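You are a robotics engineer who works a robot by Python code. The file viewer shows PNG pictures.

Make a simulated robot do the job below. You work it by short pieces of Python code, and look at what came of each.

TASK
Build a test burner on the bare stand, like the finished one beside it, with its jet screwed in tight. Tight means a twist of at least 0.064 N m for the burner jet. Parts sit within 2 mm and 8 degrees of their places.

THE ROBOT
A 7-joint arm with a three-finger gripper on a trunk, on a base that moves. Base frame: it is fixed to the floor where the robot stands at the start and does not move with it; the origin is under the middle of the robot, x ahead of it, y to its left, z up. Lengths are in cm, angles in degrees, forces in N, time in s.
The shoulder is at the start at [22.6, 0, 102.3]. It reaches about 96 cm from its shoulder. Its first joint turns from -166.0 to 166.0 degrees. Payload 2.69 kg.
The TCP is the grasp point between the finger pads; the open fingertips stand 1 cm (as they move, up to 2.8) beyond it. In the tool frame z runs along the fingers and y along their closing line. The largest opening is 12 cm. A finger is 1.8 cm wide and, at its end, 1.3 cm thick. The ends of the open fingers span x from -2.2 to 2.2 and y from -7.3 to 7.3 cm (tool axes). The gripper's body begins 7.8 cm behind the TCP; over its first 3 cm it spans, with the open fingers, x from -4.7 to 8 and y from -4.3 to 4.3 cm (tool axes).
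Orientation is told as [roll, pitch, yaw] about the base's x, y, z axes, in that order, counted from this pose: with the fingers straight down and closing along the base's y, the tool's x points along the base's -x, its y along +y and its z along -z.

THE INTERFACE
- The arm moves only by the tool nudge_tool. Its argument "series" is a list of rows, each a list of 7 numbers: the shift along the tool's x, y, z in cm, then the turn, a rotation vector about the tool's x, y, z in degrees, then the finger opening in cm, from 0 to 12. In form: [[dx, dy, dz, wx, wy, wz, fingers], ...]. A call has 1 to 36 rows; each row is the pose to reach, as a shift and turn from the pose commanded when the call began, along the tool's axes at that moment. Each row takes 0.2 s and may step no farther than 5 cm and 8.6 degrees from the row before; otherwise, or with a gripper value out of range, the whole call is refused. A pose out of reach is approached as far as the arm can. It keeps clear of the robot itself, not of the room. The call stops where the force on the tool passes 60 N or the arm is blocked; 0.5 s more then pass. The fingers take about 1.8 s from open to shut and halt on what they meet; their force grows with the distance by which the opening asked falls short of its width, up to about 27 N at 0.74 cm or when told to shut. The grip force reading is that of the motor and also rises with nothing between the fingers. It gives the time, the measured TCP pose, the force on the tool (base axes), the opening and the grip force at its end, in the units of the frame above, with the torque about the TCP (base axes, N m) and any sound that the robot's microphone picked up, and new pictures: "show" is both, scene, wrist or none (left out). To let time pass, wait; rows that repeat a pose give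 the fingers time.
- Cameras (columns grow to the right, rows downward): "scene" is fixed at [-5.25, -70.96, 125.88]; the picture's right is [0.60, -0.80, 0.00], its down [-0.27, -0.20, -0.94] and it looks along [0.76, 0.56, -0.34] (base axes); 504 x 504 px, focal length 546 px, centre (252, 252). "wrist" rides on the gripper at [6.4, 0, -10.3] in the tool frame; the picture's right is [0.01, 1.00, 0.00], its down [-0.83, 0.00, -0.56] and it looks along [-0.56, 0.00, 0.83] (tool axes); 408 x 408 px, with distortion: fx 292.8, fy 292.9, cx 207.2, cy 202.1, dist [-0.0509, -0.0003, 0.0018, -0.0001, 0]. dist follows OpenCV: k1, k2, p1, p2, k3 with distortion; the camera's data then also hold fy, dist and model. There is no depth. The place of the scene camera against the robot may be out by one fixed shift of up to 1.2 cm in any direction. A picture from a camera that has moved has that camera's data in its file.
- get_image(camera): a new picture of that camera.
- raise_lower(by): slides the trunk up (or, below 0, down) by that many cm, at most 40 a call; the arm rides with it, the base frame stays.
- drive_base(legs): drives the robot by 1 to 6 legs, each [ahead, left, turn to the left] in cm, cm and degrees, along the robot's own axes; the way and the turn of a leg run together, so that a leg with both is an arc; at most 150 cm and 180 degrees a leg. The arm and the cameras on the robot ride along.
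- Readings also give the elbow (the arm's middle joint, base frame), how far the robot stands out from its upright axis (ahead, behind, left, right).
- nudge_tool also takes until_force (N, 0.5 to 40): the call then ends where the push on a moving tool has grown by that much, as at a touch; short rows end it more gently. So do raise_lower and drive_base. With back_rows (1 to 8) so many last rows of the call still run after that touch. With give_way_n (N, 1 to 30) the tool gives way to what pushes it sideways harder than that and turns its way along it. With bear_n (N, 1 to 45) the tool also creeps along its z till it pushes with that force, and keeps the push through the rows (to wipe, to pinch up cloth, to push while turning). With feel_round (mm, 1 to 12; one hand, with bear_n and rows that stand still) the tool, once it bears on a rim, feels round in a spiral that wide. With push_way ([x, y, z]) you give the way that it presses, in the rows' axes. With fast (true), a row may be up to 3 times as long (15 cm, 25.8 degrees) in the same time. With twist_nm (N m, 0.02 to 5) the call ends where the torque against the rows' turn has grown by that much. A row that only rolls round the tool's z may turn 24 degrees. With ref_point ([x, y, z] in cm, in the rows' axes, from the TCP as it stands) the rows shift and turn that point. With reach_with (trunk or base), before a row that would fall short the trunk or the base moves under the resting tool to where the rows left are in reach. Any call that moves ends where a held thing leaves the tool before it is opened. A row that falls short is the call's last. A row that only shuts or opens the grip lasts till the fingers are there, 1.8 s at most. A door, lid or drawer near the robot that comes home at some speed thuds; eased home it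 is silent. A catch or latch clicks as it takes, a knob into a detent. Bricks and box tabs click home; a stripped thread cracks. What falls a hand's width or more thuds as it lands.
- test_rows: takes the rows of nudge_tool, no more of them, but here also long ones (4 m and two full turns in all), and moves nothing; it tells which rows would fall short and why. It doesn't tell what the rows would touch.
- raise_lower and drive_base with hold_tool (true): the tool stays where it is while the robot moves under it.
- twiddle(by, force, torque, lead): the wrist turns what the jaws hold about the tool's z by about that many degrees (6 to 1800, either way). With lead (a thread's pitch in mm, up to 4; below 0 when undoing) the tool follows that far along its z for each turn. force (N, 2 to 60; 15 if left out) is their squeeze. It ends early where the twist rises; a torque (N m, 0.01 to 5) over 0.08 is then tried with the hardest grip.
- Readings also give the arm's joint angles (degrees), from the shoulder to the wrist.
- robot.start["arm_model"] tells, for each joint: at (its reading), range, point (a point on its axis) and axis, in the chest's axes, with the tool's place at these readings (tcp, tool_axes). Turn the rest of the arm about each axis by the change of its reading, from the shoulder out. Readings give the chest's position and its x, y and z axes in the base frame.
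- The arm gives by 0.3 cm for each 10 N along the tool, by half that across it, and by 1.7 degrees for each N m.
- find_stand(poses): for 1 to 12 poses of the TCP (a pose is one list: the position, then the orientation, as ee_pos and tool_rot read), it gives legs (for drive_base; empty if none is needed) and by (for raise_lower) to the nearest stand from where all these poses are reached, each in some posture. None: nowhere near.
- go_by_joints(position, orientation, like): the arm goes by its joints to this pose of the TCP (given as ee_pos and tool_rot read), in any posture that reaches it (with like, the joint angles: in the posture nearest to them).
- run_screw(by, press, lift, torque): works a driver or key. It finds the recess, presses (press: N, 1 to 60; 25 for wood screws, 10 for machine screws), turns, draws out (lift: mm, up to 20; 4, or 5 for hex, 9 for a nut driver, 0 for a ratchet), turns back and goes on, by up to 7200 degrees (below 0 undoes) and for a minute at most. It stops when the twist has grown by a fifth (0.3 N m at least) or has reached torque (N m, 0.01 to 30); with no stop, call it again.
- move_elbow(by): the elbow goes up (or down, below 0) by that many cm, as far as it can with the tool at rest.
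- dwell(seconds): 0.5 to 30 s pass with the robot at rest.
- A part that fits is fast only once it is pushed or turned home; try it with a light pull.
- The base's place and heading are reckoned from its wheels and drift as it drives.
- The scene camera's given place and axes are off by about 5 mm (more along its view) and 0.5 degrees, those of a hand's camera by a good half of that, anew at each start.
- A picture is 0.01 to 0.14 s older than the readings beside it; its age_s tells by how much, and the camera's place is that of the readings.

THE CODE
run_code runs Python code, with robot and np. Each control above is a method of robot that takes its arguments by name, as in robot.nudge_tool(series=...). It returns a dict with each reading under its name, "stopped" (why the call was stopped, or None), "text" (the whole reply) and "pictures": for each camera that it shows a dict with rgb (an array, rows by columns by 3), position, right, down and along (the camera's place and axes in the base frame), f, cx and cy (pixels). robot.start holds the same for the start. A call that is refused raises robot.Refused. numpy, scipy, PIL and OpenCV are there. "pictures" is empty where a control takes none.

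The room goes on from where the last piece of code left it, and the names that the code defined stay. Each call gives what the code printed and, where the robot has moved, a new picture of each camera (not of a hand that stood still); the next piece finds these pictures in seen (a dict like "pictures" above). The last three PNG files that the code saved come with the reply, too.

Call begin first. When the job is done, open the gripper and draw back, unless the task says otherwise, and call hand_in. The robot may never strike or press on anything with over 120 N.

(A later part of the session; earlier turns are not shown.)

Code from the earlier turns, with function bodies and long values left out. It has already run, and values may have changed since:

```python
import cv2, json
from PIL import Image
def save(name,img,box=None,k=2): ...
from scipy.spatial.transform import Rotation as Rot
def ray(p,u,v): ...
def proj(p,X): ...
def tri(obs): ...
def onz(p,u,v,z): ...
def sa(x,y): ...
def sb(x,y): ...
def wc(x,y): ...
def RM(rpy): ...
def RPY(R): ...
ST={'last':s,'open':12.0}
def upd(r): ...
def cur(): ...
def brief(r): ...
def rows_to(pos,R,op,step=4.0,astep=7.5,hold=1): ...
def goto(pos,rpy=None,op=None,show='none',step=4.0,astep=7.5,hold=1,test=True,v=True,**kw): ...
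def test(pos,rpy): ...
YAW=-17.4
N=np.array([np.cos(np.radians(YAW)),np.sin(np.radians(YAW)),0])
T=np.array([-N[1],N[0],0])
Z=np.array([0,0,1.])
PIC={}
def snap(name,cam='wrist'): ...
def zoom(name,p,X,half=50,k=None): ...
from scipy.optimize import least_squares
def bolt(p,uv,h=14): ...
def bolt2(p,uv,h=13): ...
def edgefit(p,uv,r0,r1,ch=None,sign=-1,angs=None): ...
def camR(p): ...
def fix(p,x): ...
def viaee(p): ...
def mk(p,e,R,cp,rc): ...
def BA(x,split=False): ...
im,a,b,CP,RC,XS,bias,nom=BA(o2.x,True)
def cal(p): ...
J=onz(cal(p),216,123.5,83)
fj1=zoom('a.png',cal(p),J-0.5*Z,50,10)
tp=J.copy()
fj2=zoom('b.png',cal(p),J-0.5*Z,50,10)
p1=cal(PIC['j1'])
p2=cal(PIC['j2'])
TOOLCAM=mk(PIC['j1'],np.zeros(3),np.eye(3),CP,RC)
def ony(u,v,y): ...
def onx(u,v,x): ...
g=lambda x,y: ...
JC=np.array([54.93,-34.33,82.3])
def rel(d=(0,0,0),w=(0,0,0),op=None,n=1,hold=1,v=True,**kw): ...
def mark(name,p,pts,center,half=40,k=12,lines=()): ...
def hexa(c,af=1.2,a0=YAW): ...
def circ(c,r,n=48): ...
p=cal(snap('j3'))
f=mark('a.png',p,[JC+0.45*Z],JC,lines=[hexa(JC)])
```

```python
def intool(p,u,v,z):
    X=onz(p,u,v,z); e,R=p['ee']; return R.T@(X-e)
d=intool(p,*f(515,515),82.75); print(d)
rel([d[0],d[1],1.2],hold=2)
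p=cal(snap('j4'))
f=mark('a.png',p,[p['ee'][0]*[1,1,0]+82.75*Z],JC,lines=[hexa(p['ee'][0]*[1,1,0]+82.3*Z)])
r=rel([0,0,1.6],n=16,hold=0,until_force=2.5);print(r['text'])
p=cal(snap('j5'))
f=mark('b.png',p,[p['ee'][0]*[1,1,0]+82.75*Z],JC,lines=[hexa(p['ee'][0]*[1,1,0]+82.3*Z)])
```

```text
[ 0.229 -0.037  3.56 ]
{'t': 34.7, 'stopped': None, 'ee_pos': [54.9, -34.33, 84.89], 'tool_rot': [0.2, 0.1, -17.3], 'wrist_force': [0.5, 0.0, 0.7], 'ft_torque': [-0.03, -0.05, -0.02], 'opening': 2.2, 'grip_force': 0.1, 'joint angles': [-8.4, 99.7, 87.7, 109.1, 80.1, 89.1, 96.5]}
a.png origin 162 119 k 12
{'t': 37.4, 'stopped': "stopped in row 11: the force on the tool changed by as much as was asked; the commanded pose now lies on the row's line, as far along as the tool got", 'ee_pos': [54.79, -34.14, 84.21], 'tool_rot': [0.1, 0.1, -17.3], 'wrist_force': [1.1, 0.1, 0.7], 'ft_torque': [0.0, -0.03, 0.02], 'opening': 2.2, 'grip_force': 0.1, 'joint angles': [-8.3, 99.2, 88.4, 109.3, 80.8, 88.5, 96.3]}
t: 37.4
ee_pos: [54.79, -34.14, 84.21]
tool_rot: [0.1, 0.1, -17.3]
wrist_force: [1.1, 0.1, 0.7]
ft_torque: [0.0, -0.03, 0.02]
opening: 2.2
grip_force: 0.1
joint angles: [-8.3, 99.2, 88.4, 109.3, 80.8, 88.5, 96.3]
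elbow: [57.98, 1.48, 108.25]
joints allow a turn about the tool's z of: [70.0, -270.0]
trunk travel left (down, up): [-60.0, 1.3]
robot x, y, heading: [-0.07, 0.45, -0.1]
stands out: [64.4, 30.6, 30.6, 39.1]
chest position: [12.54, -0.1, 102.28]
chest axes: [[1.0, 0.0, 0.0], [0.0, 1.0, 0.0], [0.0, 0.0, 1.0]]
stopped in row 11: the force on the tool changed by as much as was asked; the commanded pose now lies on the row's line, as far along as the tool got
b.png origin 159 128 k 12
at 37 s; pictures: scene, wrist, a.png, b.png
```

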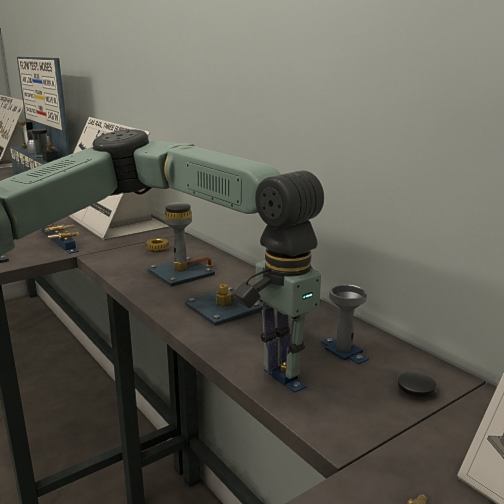

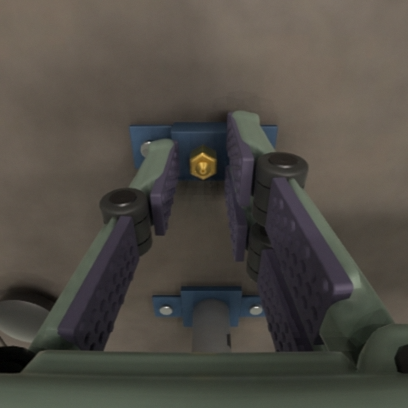

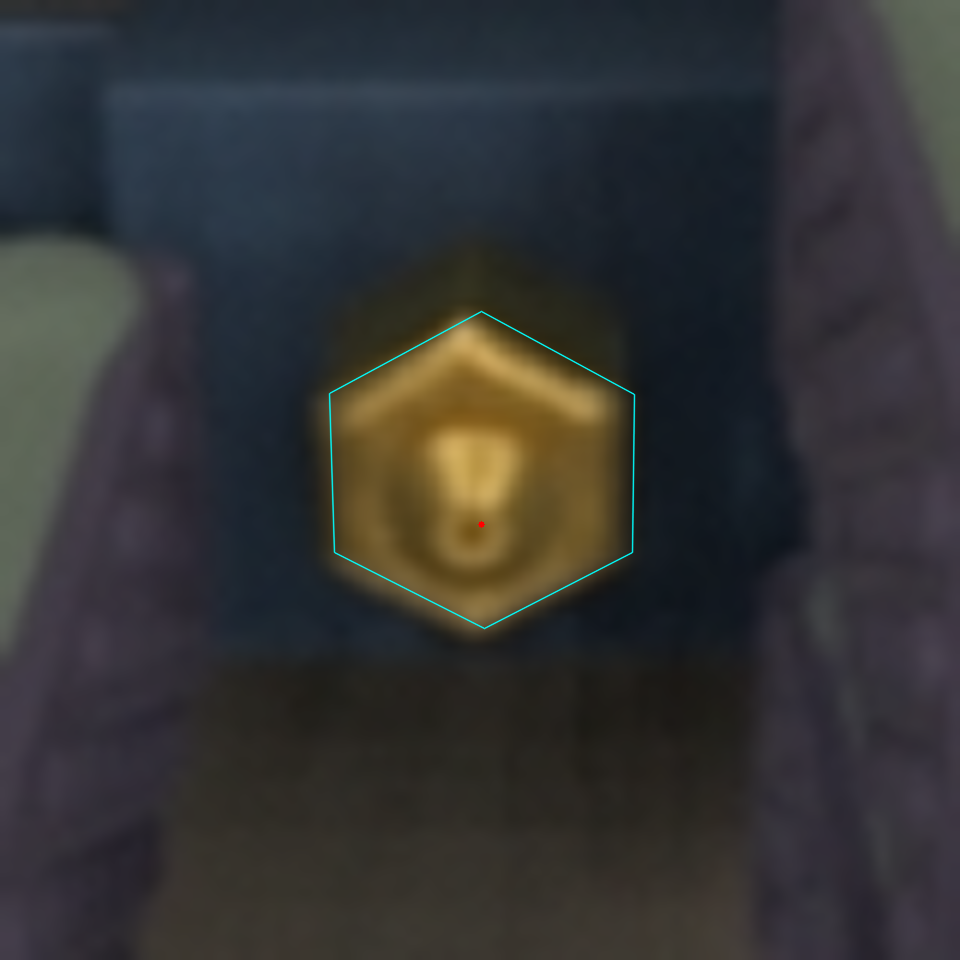

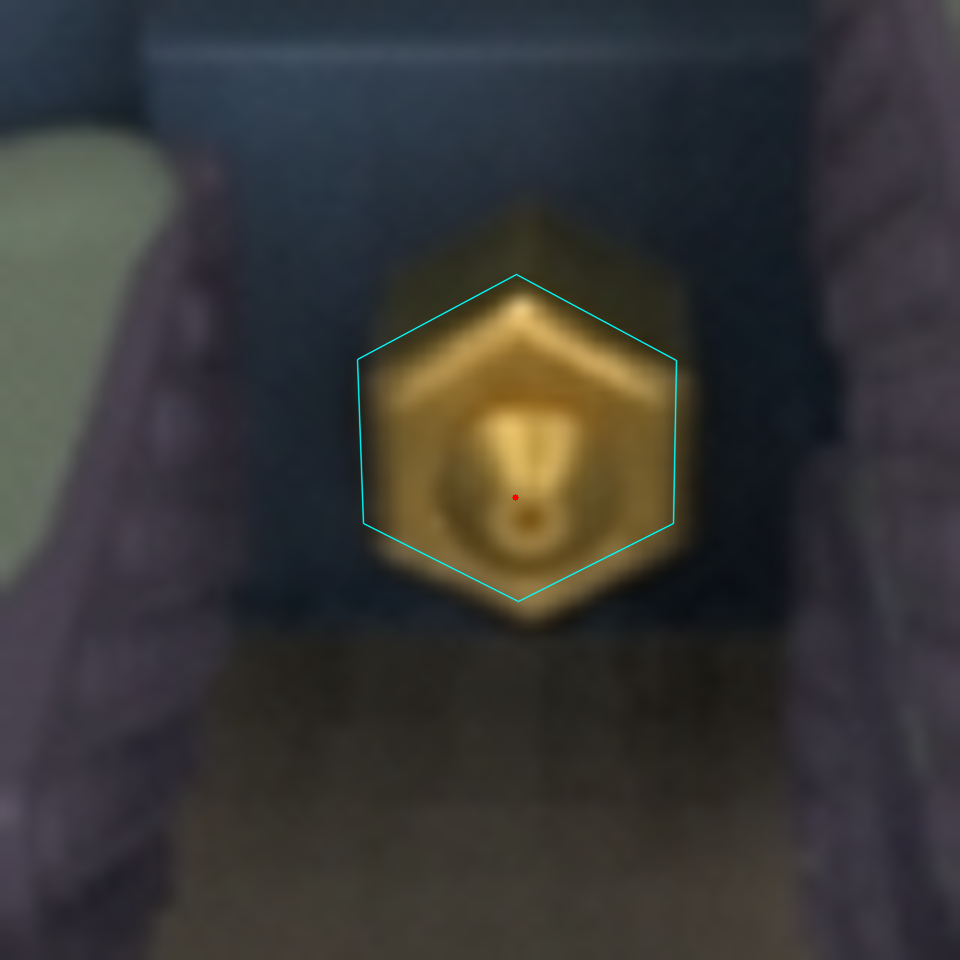

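```python
rel([-0.03,0.03,-0.1],hold=2)
r=rel(op=1.4,hold=2)
r=rel(op=0.7,hold=4);print(r['text'])
p=cal(snap('j6'))
f=mark('a.png',p,[p['ee'][0]*[1,1,0]+82.75*Z],JC,lines=[hexa(p['ee'][0]*[1,1,0]+82.3*Z)])
```

```text
{'t': 38.0, 'stopped': None, 'ee_pos': [54.9, -34.33, 84.33], 'tool_rot': [0.1, 0.1, -17.3], 'wrist_force': [1.1, 0.3, -0.1], 'ft_torque': [0.02, -0.01, 0.02], 'opening': 2.2, 'grip_force': 0.0, 'joint angles': [-8.3, 99.3, 88.4, 109.0, 80.7, 88.6, 96.5]}
{'t': 39.0, 'stopped': None, 'ee_pos': [54.9, -34.33, 84.33], 'tool_rot': [0.1, 0.1, -17.3], 'wrist_force': [0.2, -0.9, -0.2], 'ft_torque': [0.01, 0.0, 0.0], 'opening': 1.41, 'grip_force': 0.1, 'joint angles': [-8.3, 99.3, 88.4, 109.0, 80.7, 88.6, 96.5]}
{'t': 40.6, 'stopped': None, 'ee_pos': [54.9, -34.33, 84.33], 'tool_rot': [0.1, 0.1, -17.3], 'wrist_force': [-1.1, -0.2, 0.1], 'ft_torque': [0.02, 0.0, 0.01], 'opening': 1.21, 'grip_force': 16.7, 'joint angles': [-8.3, 99.3, 88.4, 109.0, 80.7, 88.6, 96.5]}
t: 40.6
ee_pos: [54.9, -34.33, 84.33]
tool_rot: [0.1, 0.1, -17.3]
wrist_force: [-1.1, -0.2, 0.1]
mean force: [-0.02, -0.1, 0.07]
ft_torque: [0.02, 0.0, 0.01]
opening: 1.21
grip_force: 16.7
joint angles: [-8.3, 99.3, 88.4, 109.0, 80.7, 88.6, 96.5]
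elbow: [57.92, 1.79, 108.12]
joints allow a turn about the tool's z of: [70.0, -270.0]
trunk travel left (down, up): [-60.0, 1.3]
robot x, y, heading: [-0.07, 0.45, -0.1]
stands out: [64.4, 30.6, 30.6, 39.2]
chest position: [12.54, -0.1, 102.28]
chest axes: [[1.0, 0.0, 0.0], [0.0, 1.0, 0.0], [0.0, 0.0, 1.0]]
a.png origin 162 124 k 12
at 41 s; pictures: scene, wrist, a.png
```

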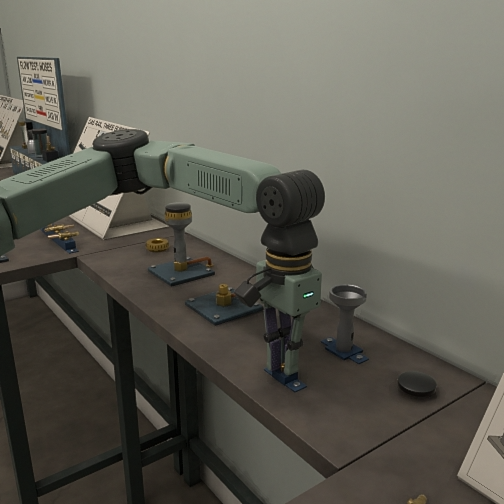

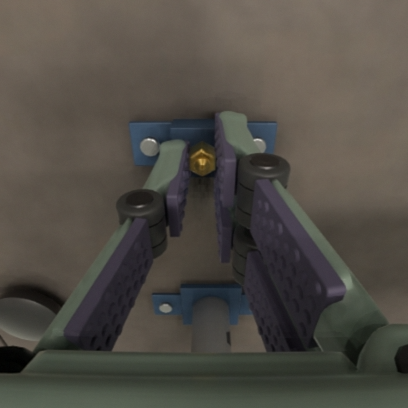

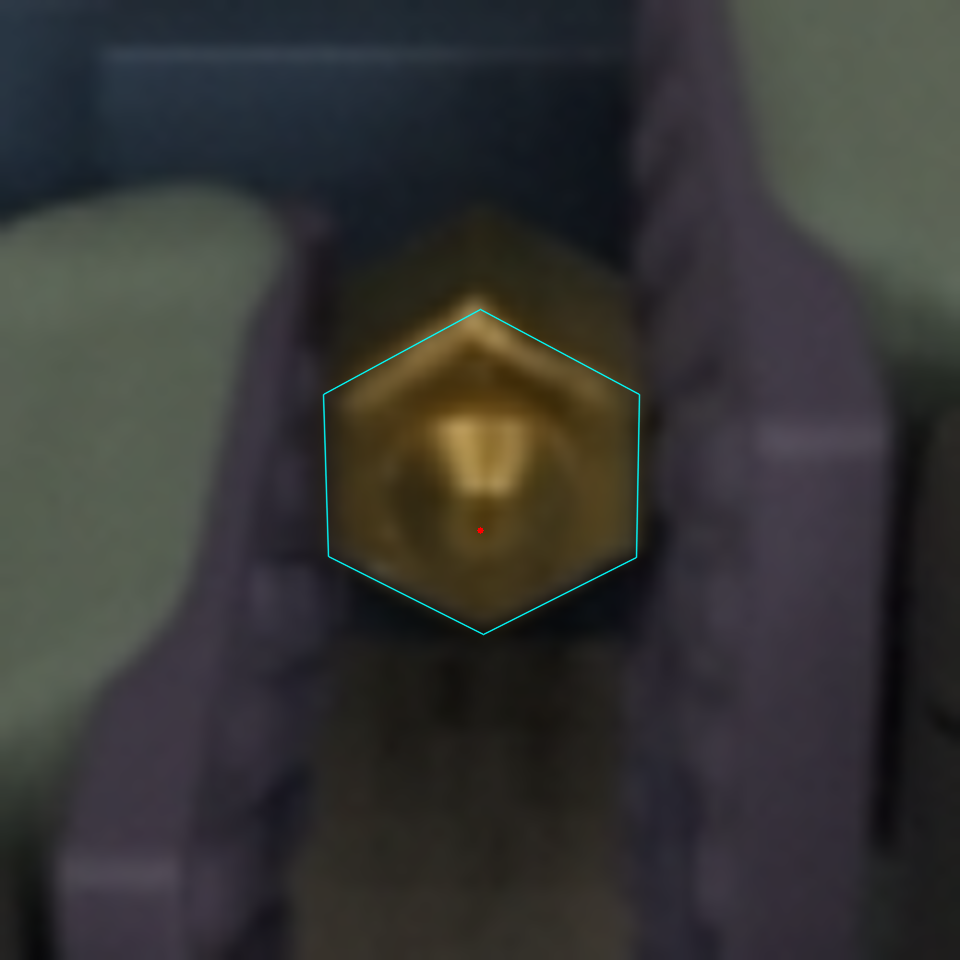

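```python
r=rel([0,0,-2.5],n=12,hold=2,until_force=6)
p=cal(snap('j7'))
e=p['ee'][0]
f=mark('a.png',p,[e-1.55*Z],e-2*Z,lines=[hexa(e-2.0*Z)])
f=zoom('b.png',snap('j7s','scene'),(285,360),32,16)
```

```text
{'t': 43.6, 'stopped': None, 'ee_pos': [54.85, -34.33, 86.75], 'tool_rot': [0.2, 0.1, -17.3], 'wrist_force': [-0.7, -0.2, 0.1], 'ft_torque': [-0.01, -0.03, 0.02], 'opening': 1.21, 'grip_force': 16.9, 'joint angles': [-8.4, 101.0, 86.0, 108.4, 78.4, 90.4, 96.8]}
a.png origin 162 124 k 12
b.png origin 253 328 k 16
at 44 s; pictures: scene, wrist, a.png, b.png
```

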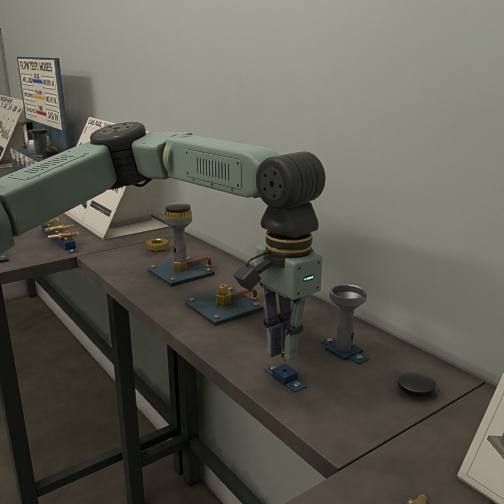

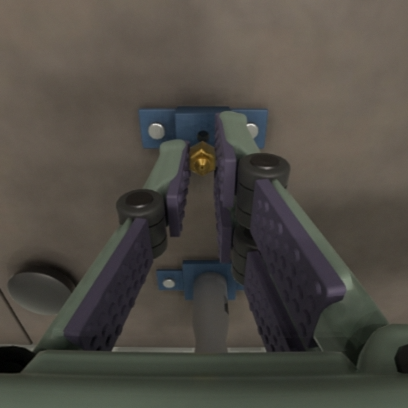

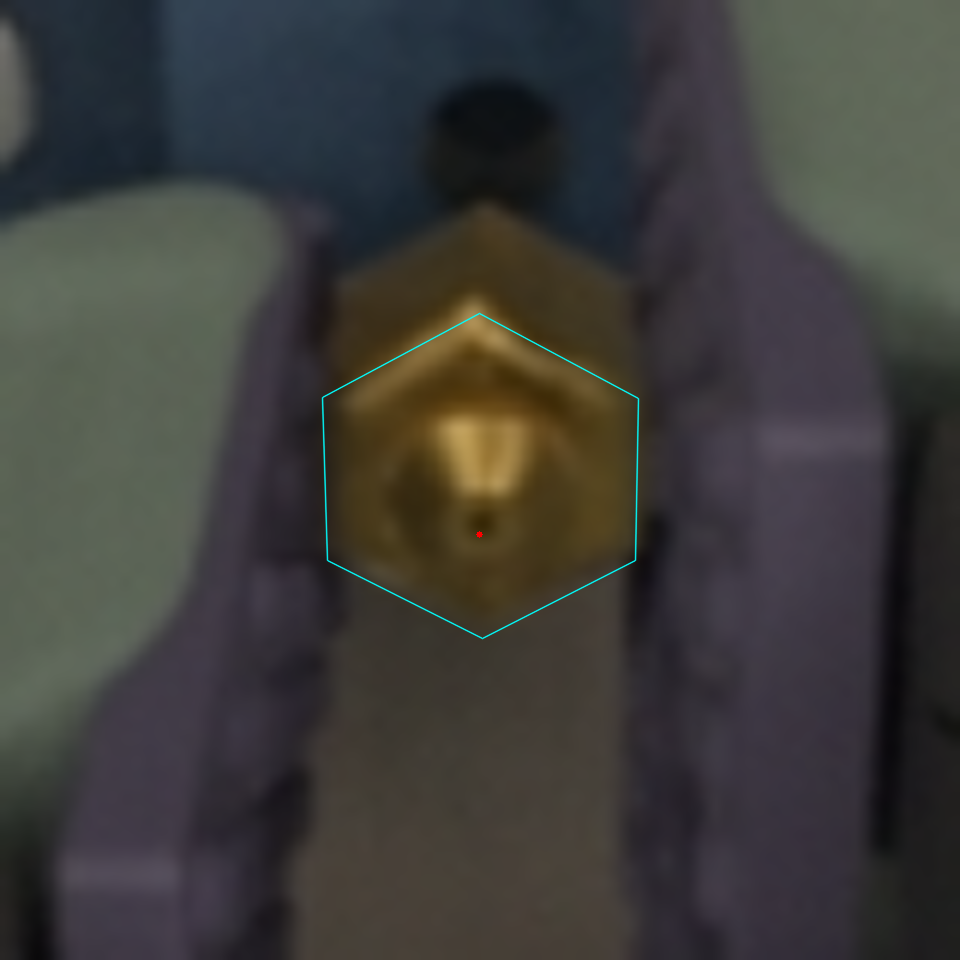

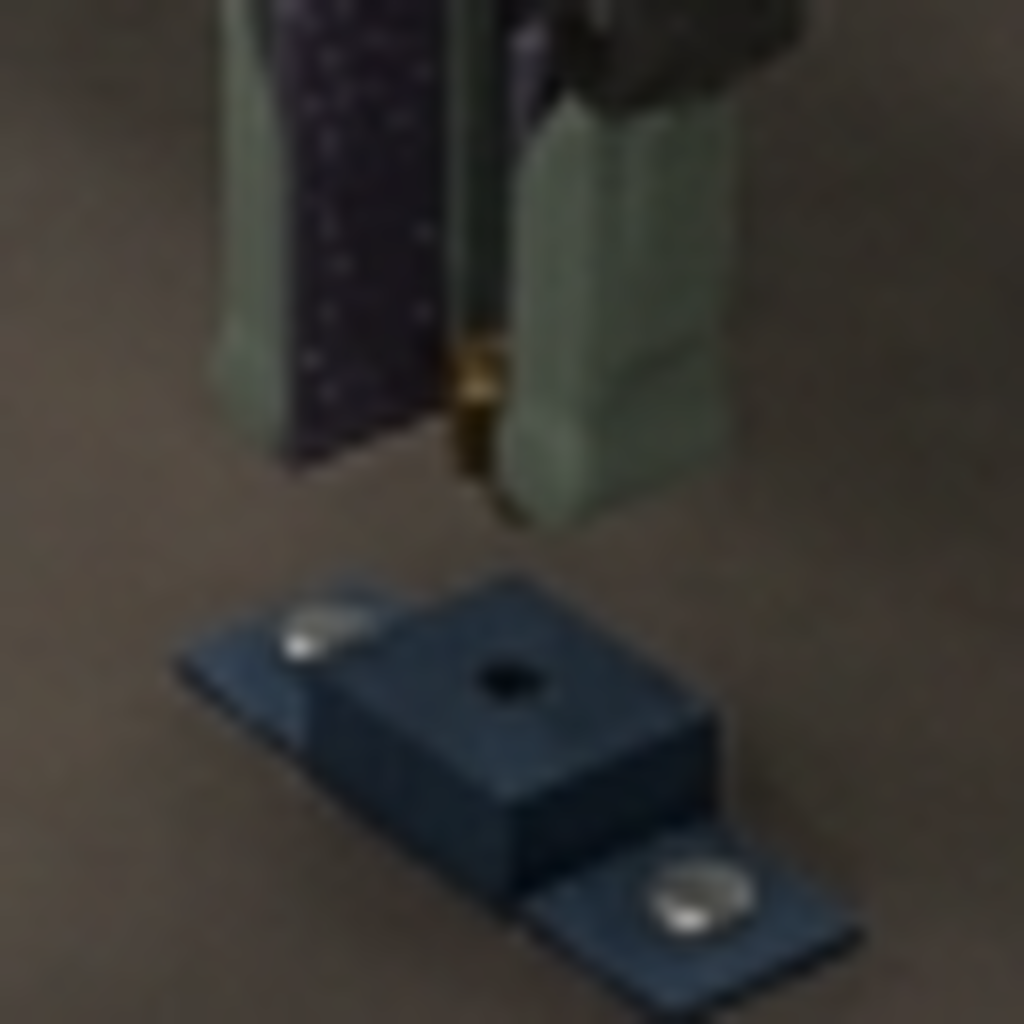

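```python
HOLE=XS[4].copy()
goto([54.9,-34.3,93],[0,0,YAW],v=False)
goto([HOLE[0],HOLE[1],93],[0,0,YAW],step=3,hold=2)
goto([HOLE[0],HOLE[1],90.2],[0,0,YAW],hold=3)
p=cal(snap('h1'))
f=mark('a.png',p,list(XS),HOLE,half=110,k=5,lines=[circ(HOLE,.72)])
```

```text
{'t': 47.0, 'stopped': None, 'ee_pos': [68.01, -11.83, 93.15], 'tool_rot': [0.0, -0.1, -17.8], 'wrist_force': [0.1, -0.2, -0.1], 'ft_torque': [0.01, 0.0, -0.03], 'opening': 1.21, 'grip_force': 17.2, 'joint angles': [-40.2, 102.5, 78.2, 106.0, 74.6, 97.5, 129.6]}
{'t': 47.9, 'stopped': None, 'ee_pos': [68.31, -11.7, 90.0], 'tool_rot': [-0.1, -0.1, -17.3], 'wrist_force': [-0.1, -0.2, -0.3], 'ft_torque': [0.01, -0.01, 0.01], 'opening': 1.21, 'grip_force': 16.3, 'joint angles': [-40.4, 100.3, 80.9, 107.2, 77.4, 95.4, 129.1]}
a.png origin 92 24 k 5
at 48 s; pictures: scene, wrist, a.png
```

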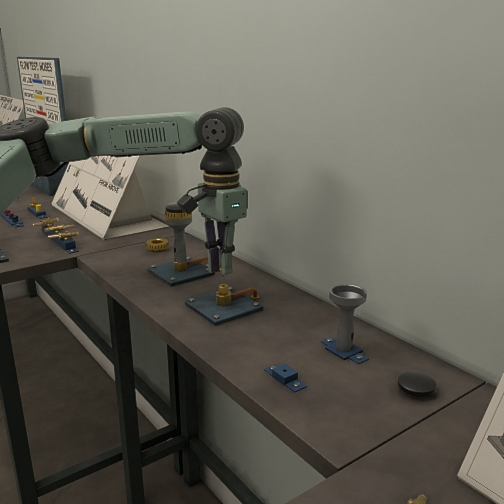

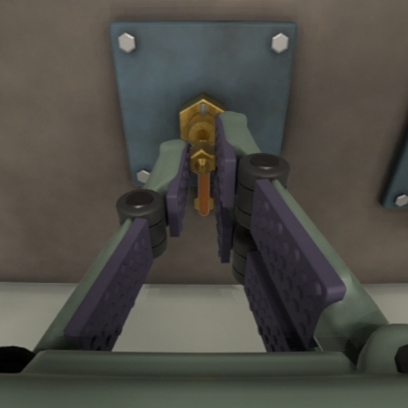

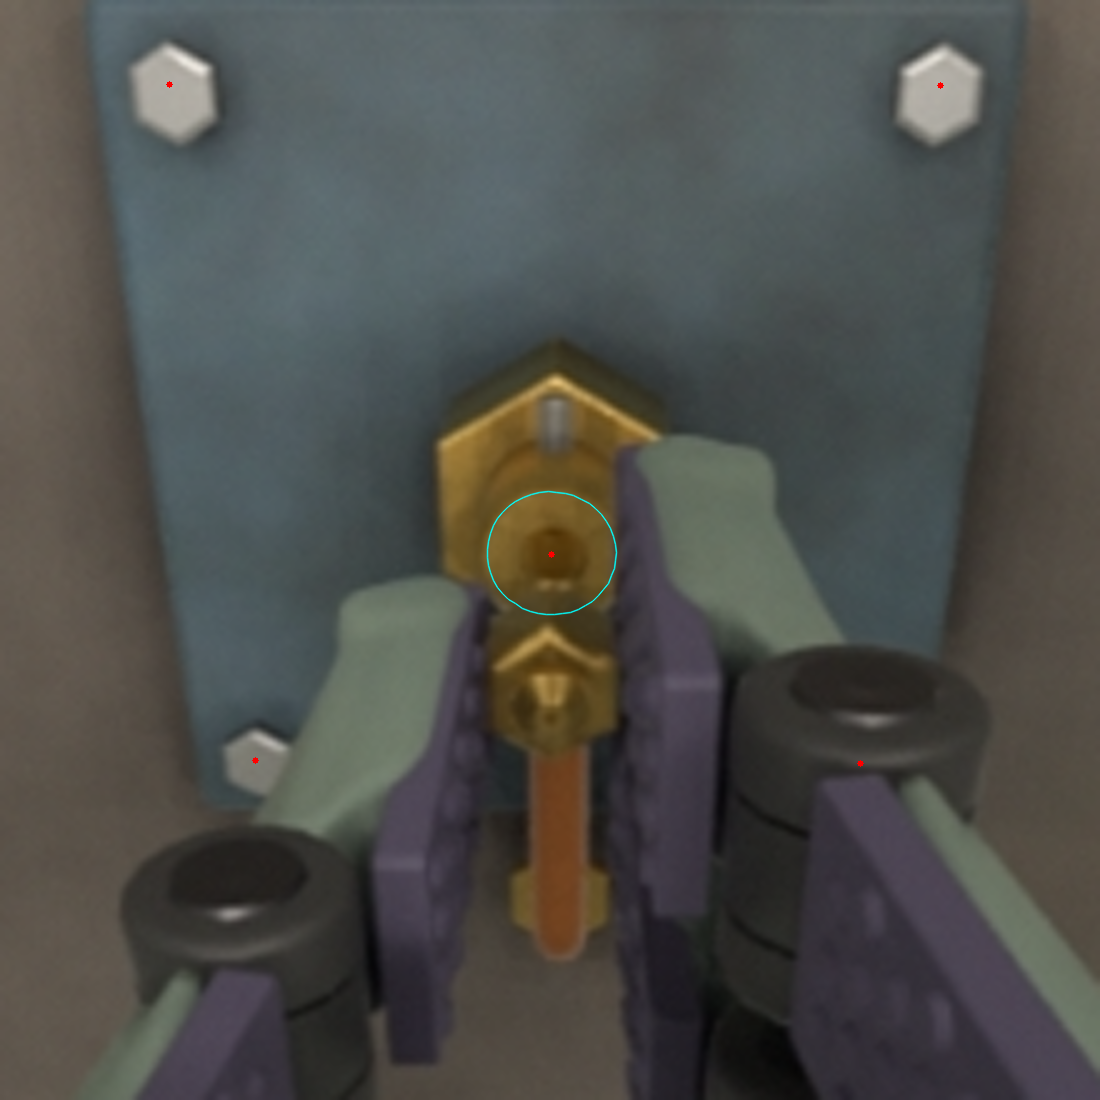

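```python
def locate(p,js=(0,1),v=True):
    pc=cal(p); e,R=p['ee']; ob=[]
    for j in js:
        b=bolt2(p,proj(pc,XS[j])[0]); b=bolt2(p,b); ob.append(b)
    def mkp(x): return mk(p,e+x[:3],Rot.from_rotvec(x[3:],degrees=True).as_matrix()@R,CP,RC)
    def res(x): return np.r_[((proj(mkp(x),XS[list(js)])-ob)/0.1).ravel(),x[:3]/0.2,x[3:]/0.08]
    o=least_squares(res,np.zeros(6)); q=mkp(o.x); q['ee']=(e+o.x[:3],Rot.from_rotvec(o.x[3:],degrees=True).as_matrix()@R)
    if v: print('loc',q['ee'][0],RPY(q['ee'][1]),'corr',o.x,'res',np.abs(o.fun[:2*len(js)]).max()*0.1)
    return q
o_,d_=ray(TOOLCAM,162+(483+.5)/12-.5,124+(521+.5)/12-.5); JT=o_+d_*(1.5-o_[2])/d_[2]; print('jet in tool',JT)
for it in range(2):
    q=locate(snap('h2')); e,R=q['ee']
    tip=e+R@np.array([JT[0],JT[1],3.7]); err=HOLE-tip; print('err',err)
    d=R.T@np.array([err[0],err[1],89.0-e[2]]); w=Rot.from_matrix(R.T@RM([0,0,YAW])).as_rotvec(degrees=True)
    rel(d,w*[1,1,0]*0.7,hold=3)
q=locate(snap('h2')); e,R=q['ee'];print('err',HOLE-(e+R@np.array([JT[0],JT[1],3.7])))
f=mark('a.png',q,[HOLE],HOLE,lines=[circ(HOLE,.72)])
f=zoom('b.png',snap('h2s','scene'),(224,285),32,16)
```

```text
jet in tool [0.075 0.011 1.5  ]
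loc [ 68.228 -11.693  90.093] [ -0.104  -0.097 -17.259] corr [-0.082  0.007  0.093 -0.003  0.004  0.041] res 0.021721698349693952
err [ 0.039 -0.06  -1.804]
{'t': 48.8, 'stopped': None, 'ee_pos': [68.38, -11.67, 89.01], 'tool_rot': [-0.1, -0.1, -17.3], 'wrist_force': [-0.3, -0.4, -0.2], 'ft_torque': [-0.01, 0.0, -0.02], 'opening': 1.21, 'grip_force': 17.5, 'joint angles': [-40.4, 99.6, 82.0, 107.6, 78.4, 94.6, 129.0]}
loc [ 68.314 -11.688  88.98 ] [ -0.104  -0.099 -17.266] corr [-0.066 -0.018 -0.03  -0.003  0.002  0.034] res 0.0173711411250963
err [-0.047 -0.065 -0.69 ]
{'t': 49.7, 'stopped': None, 'ee_pos': [68.28, -11.77, 89.14], 'tool_rot': [-0.1, -0.1, -17.3], 'wrist_force': [-0.1, 0.4, -0.5], 'ft_torque': [0.01, -0.01, 0.0], 'opening': 1.21, 'grip_force': 16.2, 'joint angles': [-40.3, 99.7, 81.9, 107.5, 78.3, 94.6, 128.9]}
loc [ 68.285 -11.835  89.105] [ -0.104  -0.101 -17.27 ] corr [ 0.005 -0.065 -0.035 -0.004  0.     0.03 ] res 0.014806936316546171
err [-0.018  0.082 -0.815]
a.png origin 164 100 k 12
b.png origin 192 253 k 16
at 50 s; pictures: scene, wrist, a.png, b.png
```

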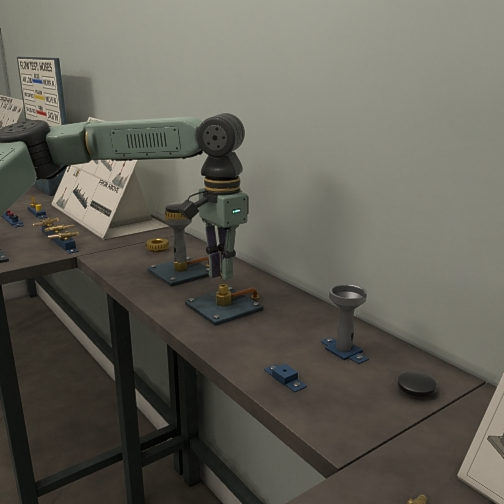

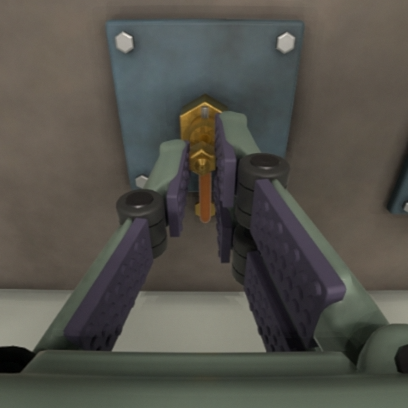

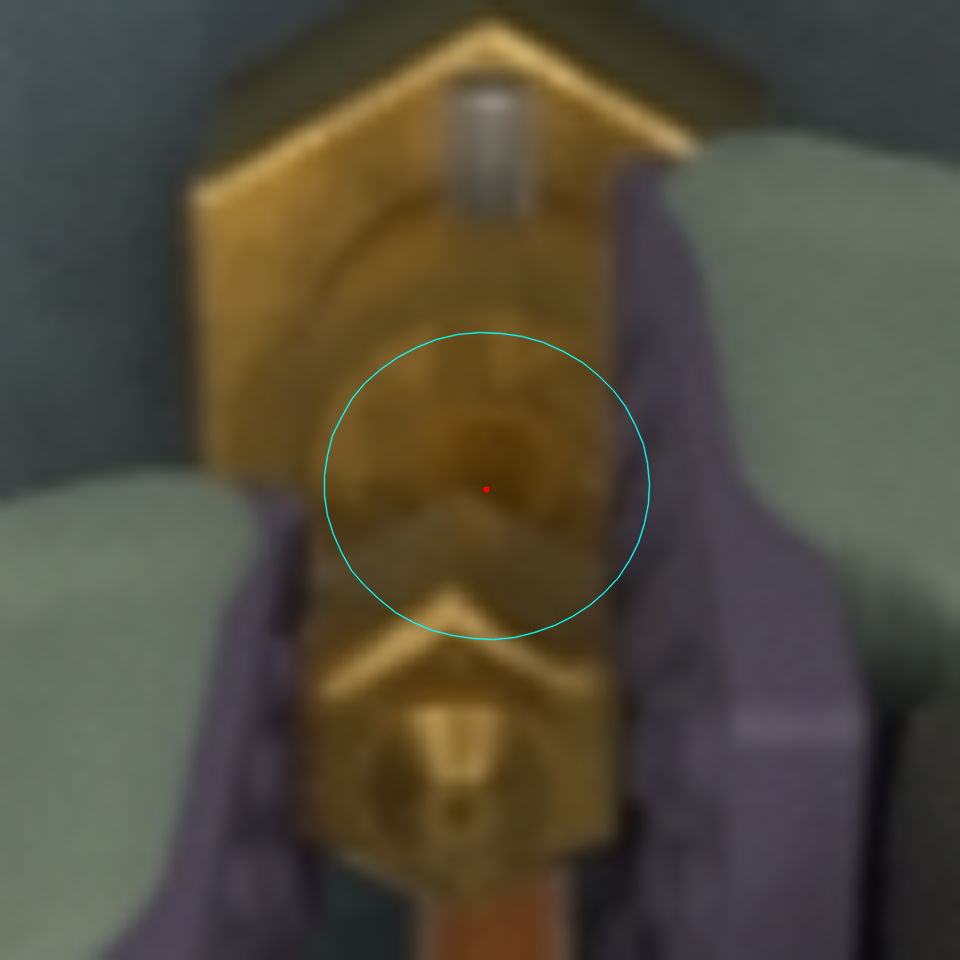

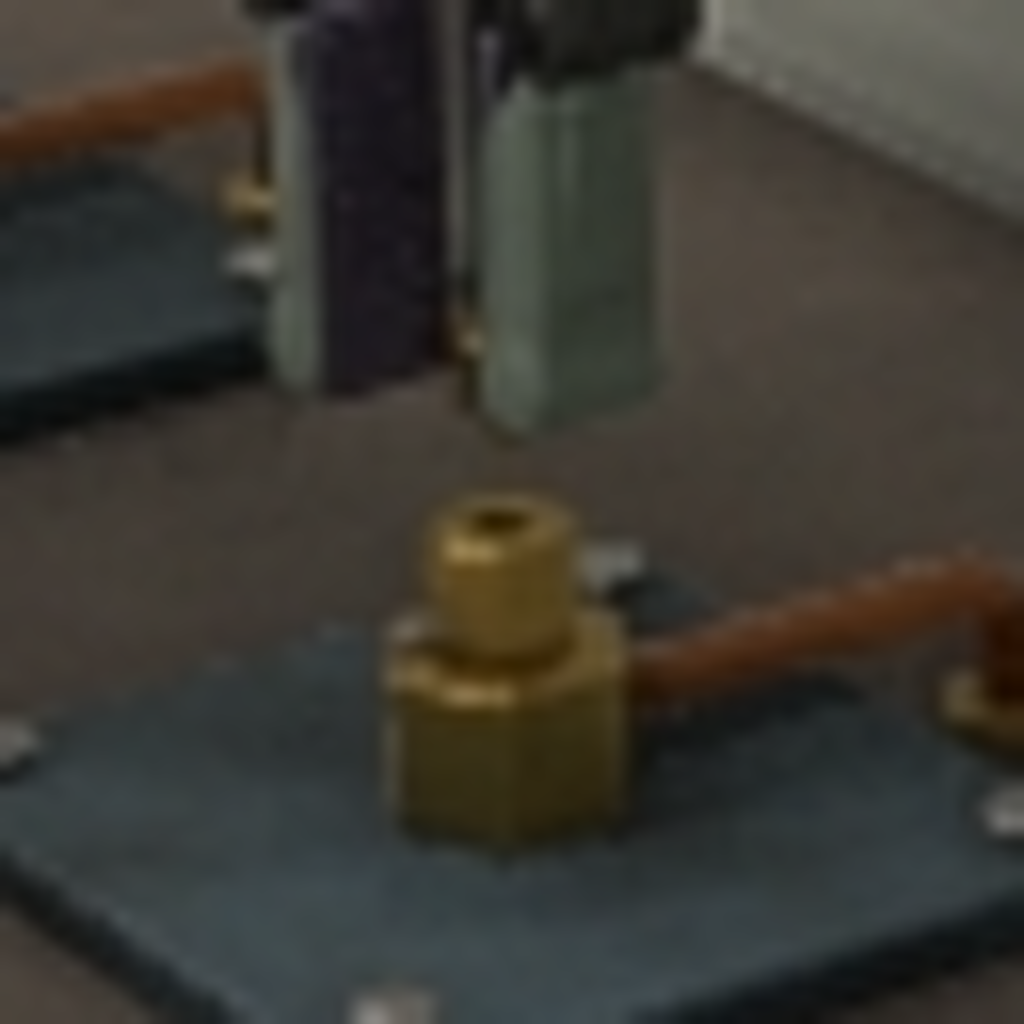

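```python
def jerr(name='h'):
    q=locate(snap(name)); e,R=q['ee']; err=HOLE-(e+R@np.array([JT[0],JT[1],3.0])); print('err (z = hex underside to spigot)',err); return q,err,R
d=R.T@np.array([-0.01,0.05,-0.5]); rel(d,hold=3)
q,err,R=jerr()
for it in range(3):
    if np.hypot(*err[:2])<0.035: break
    rel(R.T@(err*[.6,.6,0]),hold=3,v=False); q,err,R=jerr()
r=rel([0,0,0.9],n=18,hold=0,until_force=2.5)
q,err,R=jerr()
r=upd(robot.dwell(seconds=1));print(r['text'])
f=mark('a.png',q,[HOLE],HOLE,lines=[circ(HOLE,.72)])
f=zoom('b.png',snap('h3s','scene'),(224,285),32,16)
```

```text
{'t': 50.6, 'stopped': None, 'ee_pos': [68.37, -11.76, 88.51], 'tool_rot': [-0.1, -0.1, -17.3], 'wrist_force': [-0.2, -0.2, -1.0], 'ft_torque': [0.02, 0.0, 0.01], 'opening': 1.21, 'grip_force': 17.0, 'joint angles': [-40.3, 99.3, 82.4, 107.7, 78.8, 94.2, 128.9]}
loc [ 68.313 -11.789  88.541] [ -0.106  -0.099 -17.244] corr [-0.057 -0.029  0.031 -0.005  0.003  0.056] res 0.027071041188655443
err (z = hex underside to spigot) [-0.045  0.035 -0.952]
loc [ 68.25  -11.713  88.546] [ -0.102  -0.1   -17.262] corr [-0.02   0.057 -0.054 -0.002  0.001  0.038] res 0.01942824305498192
err (z = hex underside to spigot) [ 0.017 -0.041 -0.957]
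loc [ 68.311 -11.789  88.537] [ -0.106  -0.097 -17.258] corr [-0.119 -0.059  0.077 -0.004  0.005  0.042] res 0.020181759608881578
err (z = hex underside to spigot) [-0.043  0.035 -0.947]
loc [ 68.312 -11.79   88.542] [ -0.106  -0.097 -17.251] corr [-0.118 -0.06   0.082 -0.005  0.005  0.049] res 0.023932118921223378
err (z = hex underside to spigot) [-0.045  0.037 -0.953]
{'t': 56.7, 'stopped': "stopped in row 14: the force on the tool changed by as much as was asked; the commanded pose now lies on the row's line, as far along as the tool got", 'ee_pos': [68.3, -11.87, 87.87], 'tool_rot': [0.0, 0.0, -17.3], 'wrist_force': [-1.2, 0.5, -1.3], 'ft_torque': [0.05, 0.03, 0.0], 'opening': 1.21, 'grip_force': 16.3, 'joint angles': [-40.4, 98.9, 83.0, 108.0, 79.3, 93.9, 128.8]}
loc [ 68.247 -11.759  87.935] [ -0.002   0.002 -17.256] corr [-0.053  0.111  0.065 -0.001  0.003  0.044] res 0.021687673168052868
err (z = hex underside to spigot) [ 0.024 -0.002 -0.346]
t: 57.7
ee_pos: [68.3, -11.88, 87.87]
tool_rot: [0.0, 0.0, -17.3]
wrist_force: [-0.8, 1.9, -2.3]
mean force: [-1.37, 1.27, -2.07]
ft_torque: [0.0, 0.06, 0.03]
opening: 1.21
grip_force: 16.1
joint angles: [-40.4, 98.9, 83.0, 108.0, 79.3, 93.9, 128.8]
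elbow: [51.53, 20.57, 108.49]
trunk travel left (down, up): [-60.1, 1.2]
robot x, y, heading: [-0.07, 0.45, -0.1]
stands out: [73.2, 30.6, 30.6, 30.6]
chest position: [12.61, -0.06, 102.33]
chest axes: [[1.0, 0.0, 0.0], [0.0, 1.0, -0.0001], [0.0, 0.0001, 1.0]]
a.png origin 162 110 k 12
b.png origin 192 253 k 16
at 58 s; pictures: scene, wrist, a.png, b.png
```

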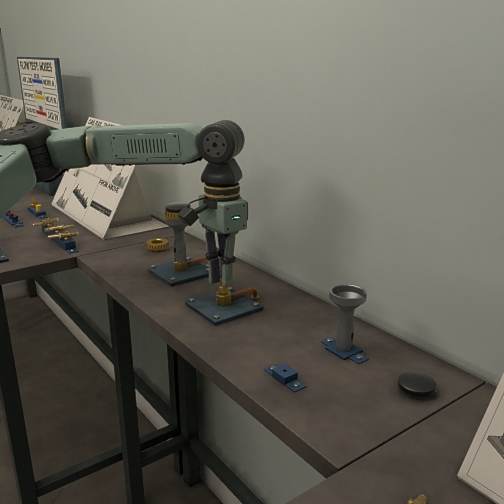

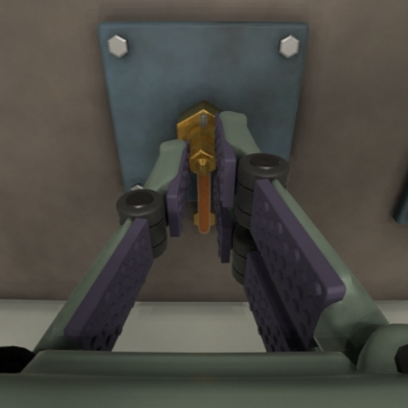

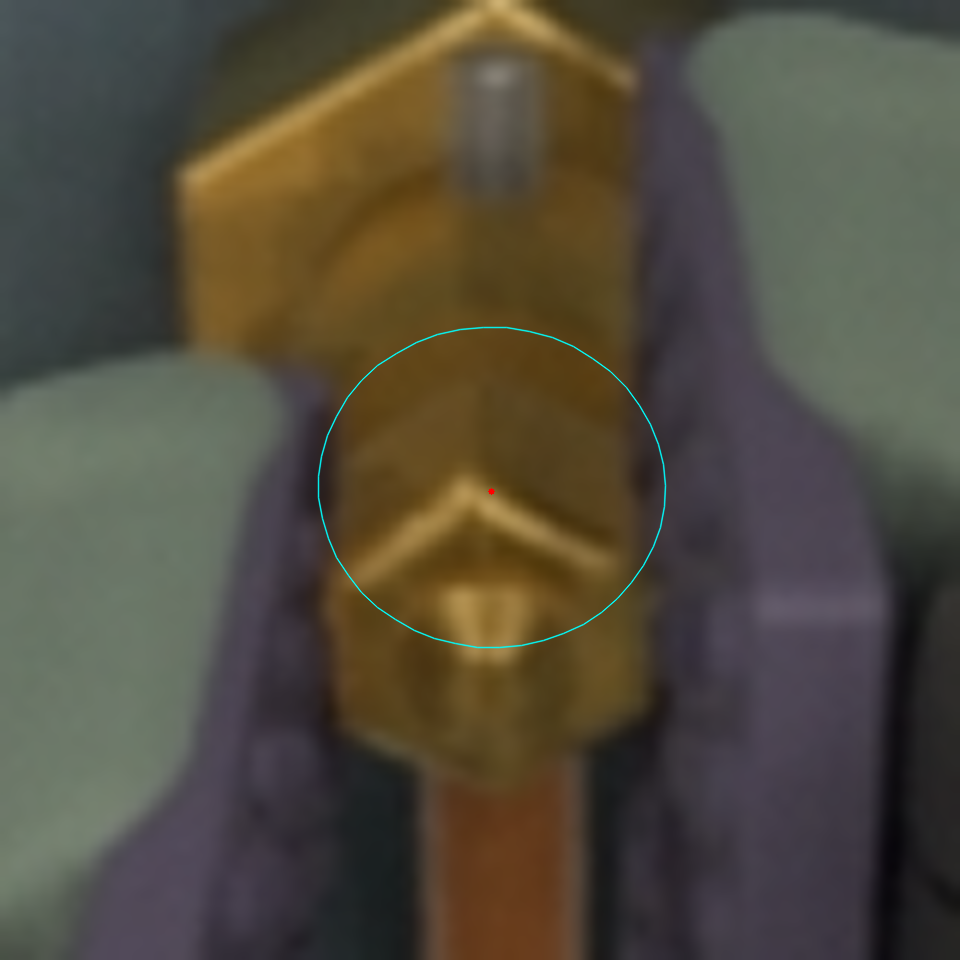

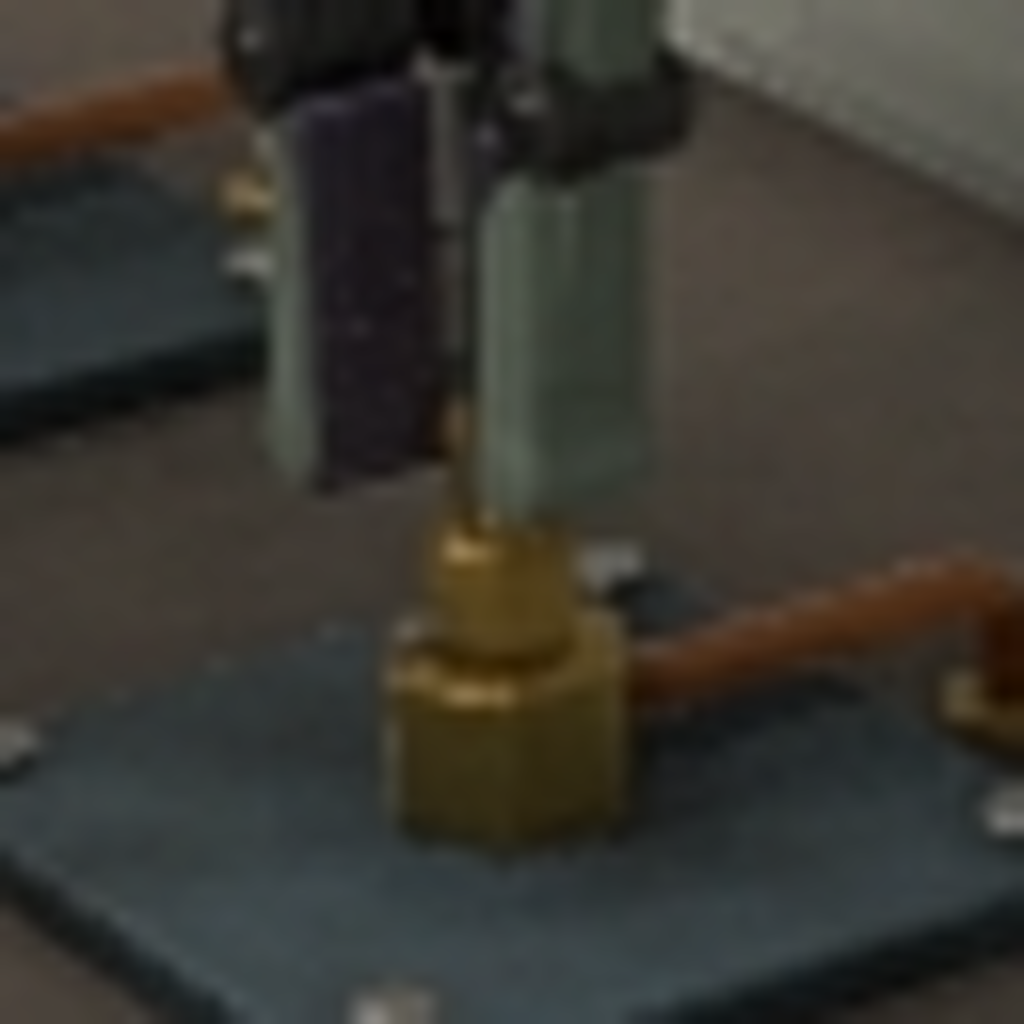

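```python
R=cur()[1]
d=R.T@np.array([-0.02,0.02,-0.06])
rel(d,hold=3)
r=rel([0,0,0.01],[0,0,38],n=6,hold=3,twist_nm=0.06); print(r['text'])
r=upd(robot.dwell(seconds=1));print(r['text'])
```

```text
{'t': 58.6, 'stopped': None, 'ee_pos': [68.3, -11.88, 87.87], 'tool_rot': [0.0, 0.1, -17.3], 'wrist_force': [-2.8, 2.0, -0.3], 'ft_torque': [0.03, 0.11, -0.03], 'opening': 1.21, 'grip_force': 16.4, 'joint angles': [-40.3, 98.9, 83.0, 107.9, 79.3, 93.9, 128.8]}
{'t': 60.5, 'stopped': None, 'ee_pos': [68.26, -11.91, 87.86], 'tool_rot': [-0.1, 0.1, -55.5], 'wrist_force': [-0.5, 0.3, 0.2], 'ft_torque': [0.0, 0.0, -0.04], 'opening': 1.21, 'grip_force': 16.6, 'joint angles': [-40.1, 96.7, 81.4, 108.1, 80.9, 95.9, 166.5]}
t: 60.5
ee_pos: [68.26, -11.91, 87.86]
tool_rot: [-0.1, 0.1, -55.5]
wrist_force: [-0.5, 0.3, 0.2]
mean force: [-0.42, 0.03, -0.23]
ft_torque: [0.0, 0.0, -0.04]
opening: 1.21
grip_force: 16.6
joint angles: [-40.1, 96.7, 81.4, 108.1, 80.9, 95.9, 166.5]
elbow: [52.08, 20.21, 107.25]
joints allow a turn about the tool's z of: [0.0, -340.0]
trunk travel left (down, up): [-60.1, 1.2]
robot x, y, heading: [-0.07, 0.45, -0.1]
stands out: [73.2, 30.6, 30.6, 30.6]
chest position: [12.61, -0.06, 102.33]
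chest axes: [[1.0, 0.0, 0.0], [0.0, 1.0, 0.0], [0.0, 0.0, 1.0]]
t: 61.5
ee_pos: [68.26, -11.91, 87.86]
tool_rot: [-0.1, 0.1, -55.5]
wrist_force: [-0.8, -0.6, 0.1]
mean force: [-0.53, -0.48, -0.24]
ft_torque: [-0.01, -0.02, 0.01]
opening: 1.21
grip_force: 16.1
joint angles: [-40.1, 96.7, 81.4, 108.1, 80.8, 95.9, 166.5]
elbow: [52.08, 20.21, 107.25]
trunk travel left (down, up): [-60.1, 1.2]
robot x, y, heading: [-0.07, 0.45, -0.1]
stands out: [73.2, 30.6, 30.6, 30.6]
chest position: [12.61, -0.06, 102.33]
chest axes: [[1.0, 0.0, 0.0], [0.0, 1.0, 0.0], [0.0, 0.0, 1.0]]
at 62 s; pictures: scene, wrist
```

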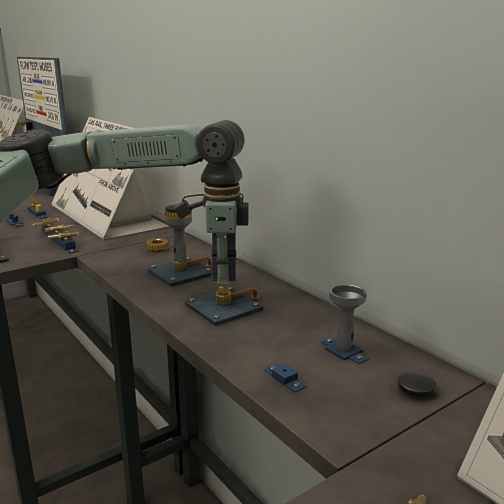

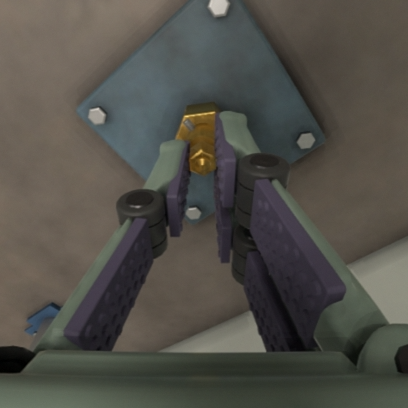

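```python
q=locate(snap('h4'),(0,1,3))
rel(op=2.2,hold=3)
rel([0,0,0],[0,0,-120],n=6,hold=3)
q=locate(snap('h5'),(0,2)); e,R=q['ee']; print('axis err',HOLE-e)
f=mark('a.png',q,[HOLE+(0.35+1.45)*Z],HOLE+Z,lines=[hexa(HOLE+1.35*Z,a0=-55.5),circ(HOLE,.72)])
f=zoom('b.png',snap('h5s','scene'),(224,285),32,16)
```

```text
Traceback (most recent call last):
  File "code22", line 2, in <module>
    q=locate(snap('h4'),(0,1,3))
  File "code19", line 5, in locate
    b=bolt2(p,proj(pc,XS[j])[0]); b=bolt2(p,b); ob.append(b)
  File "code9", line 6, in bolt2
    g=cv2.resize(w[...,0],None,fx=4,fy=4,interpolation=cv2.INTER_CUBIC);c=4*h+2
cv2.error: OpenCV(4.12.0) /io/opencv/modules/imgproc/src/resize.cpp:4208: error: (-215:Assertion failed) !ssize.empty() in function 'resize'
at 62 s; pictures: none, as the robot has not moved
```

```python
def visb(p):
    uv=proj(cal(p),XS[:4]); js=[]
    for j,(u,v) in enumerate(uv):
        if 16<u<391 and 16<v<150 and not (135<u<300 and v>100): js.append(j)
    return js
p=snap('h4'); print(visb(p)); q=locate(p,visb(p))
rel(op=2.2,hold=3)
rel([0,0,0],[0,0,-120],n=6,hold=3)
p=snap('h5'); print(visb(p)); q=locate(p,visb(p)); e,R=q['ee']; print('axis err',HOLE-e)
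f=mark('a.png',q,[HOLE+(0.35+1.45)*Z],HOLE+Z,lines=[hexa(HOLE+1.35*Z,a0=-55.5),circ(HOLE,.72)])
f=zoom('b.png',snap('h5s','scene'),(224,285),32,16)
```

```text
[0, 3]
loc [ 68.231 -11.789  87.923] [ -0.109   0.103 -55.47 ] corr [-0.029  0.121  0.063 -0.003  0.01   0.03 ] res 0.013509774645200423
{'t': 62.9, 'stopped': None, 'ee_pos': [68.26, -11.91, 87.86], 'tool_rot': [-0.1, 0.1, -55.5], 'wrist_force': [-0.7, 0.7, -0.4], 'ft_torque': [0.0, 0.01, -0.01], 'opening': 2.25, 'grip_force': 0.0, 'joint angles': [-40.1, 96.7, 81.4, 108.1, 80.8, 95.9, 166.5]}
{'t': 64.8, 'stopped': None, 'ee_pos': [68.31, -11.91, 87.86], 'tool_rot': [0.1, -0.1, 64.7], 'wrist_force': [-0.4, 0.7, -0.1], 'ft_torque': [-0.01, -0.02, -0.02], 'opening': 2.25, 'grip_force': 0.0, 'joint angles': [-40.7, 104.9, 87.3, 107.8, 74.9, 88.1, 48.1]}
[0, 2]
loc [ 68.264 -11.819  87.925] [ 0.103 -0.1   64.685] corr [-0.046  0.091  0.065  0.001  0.003 -0.015] res 0.007126319067154441
axis err [-0.061  0.091 -3.336]
a.png origin 164 121 k 12
b.png origin 192 253 k 16
at 65 s; pictures: scene, wrist, a.png, b.png
```

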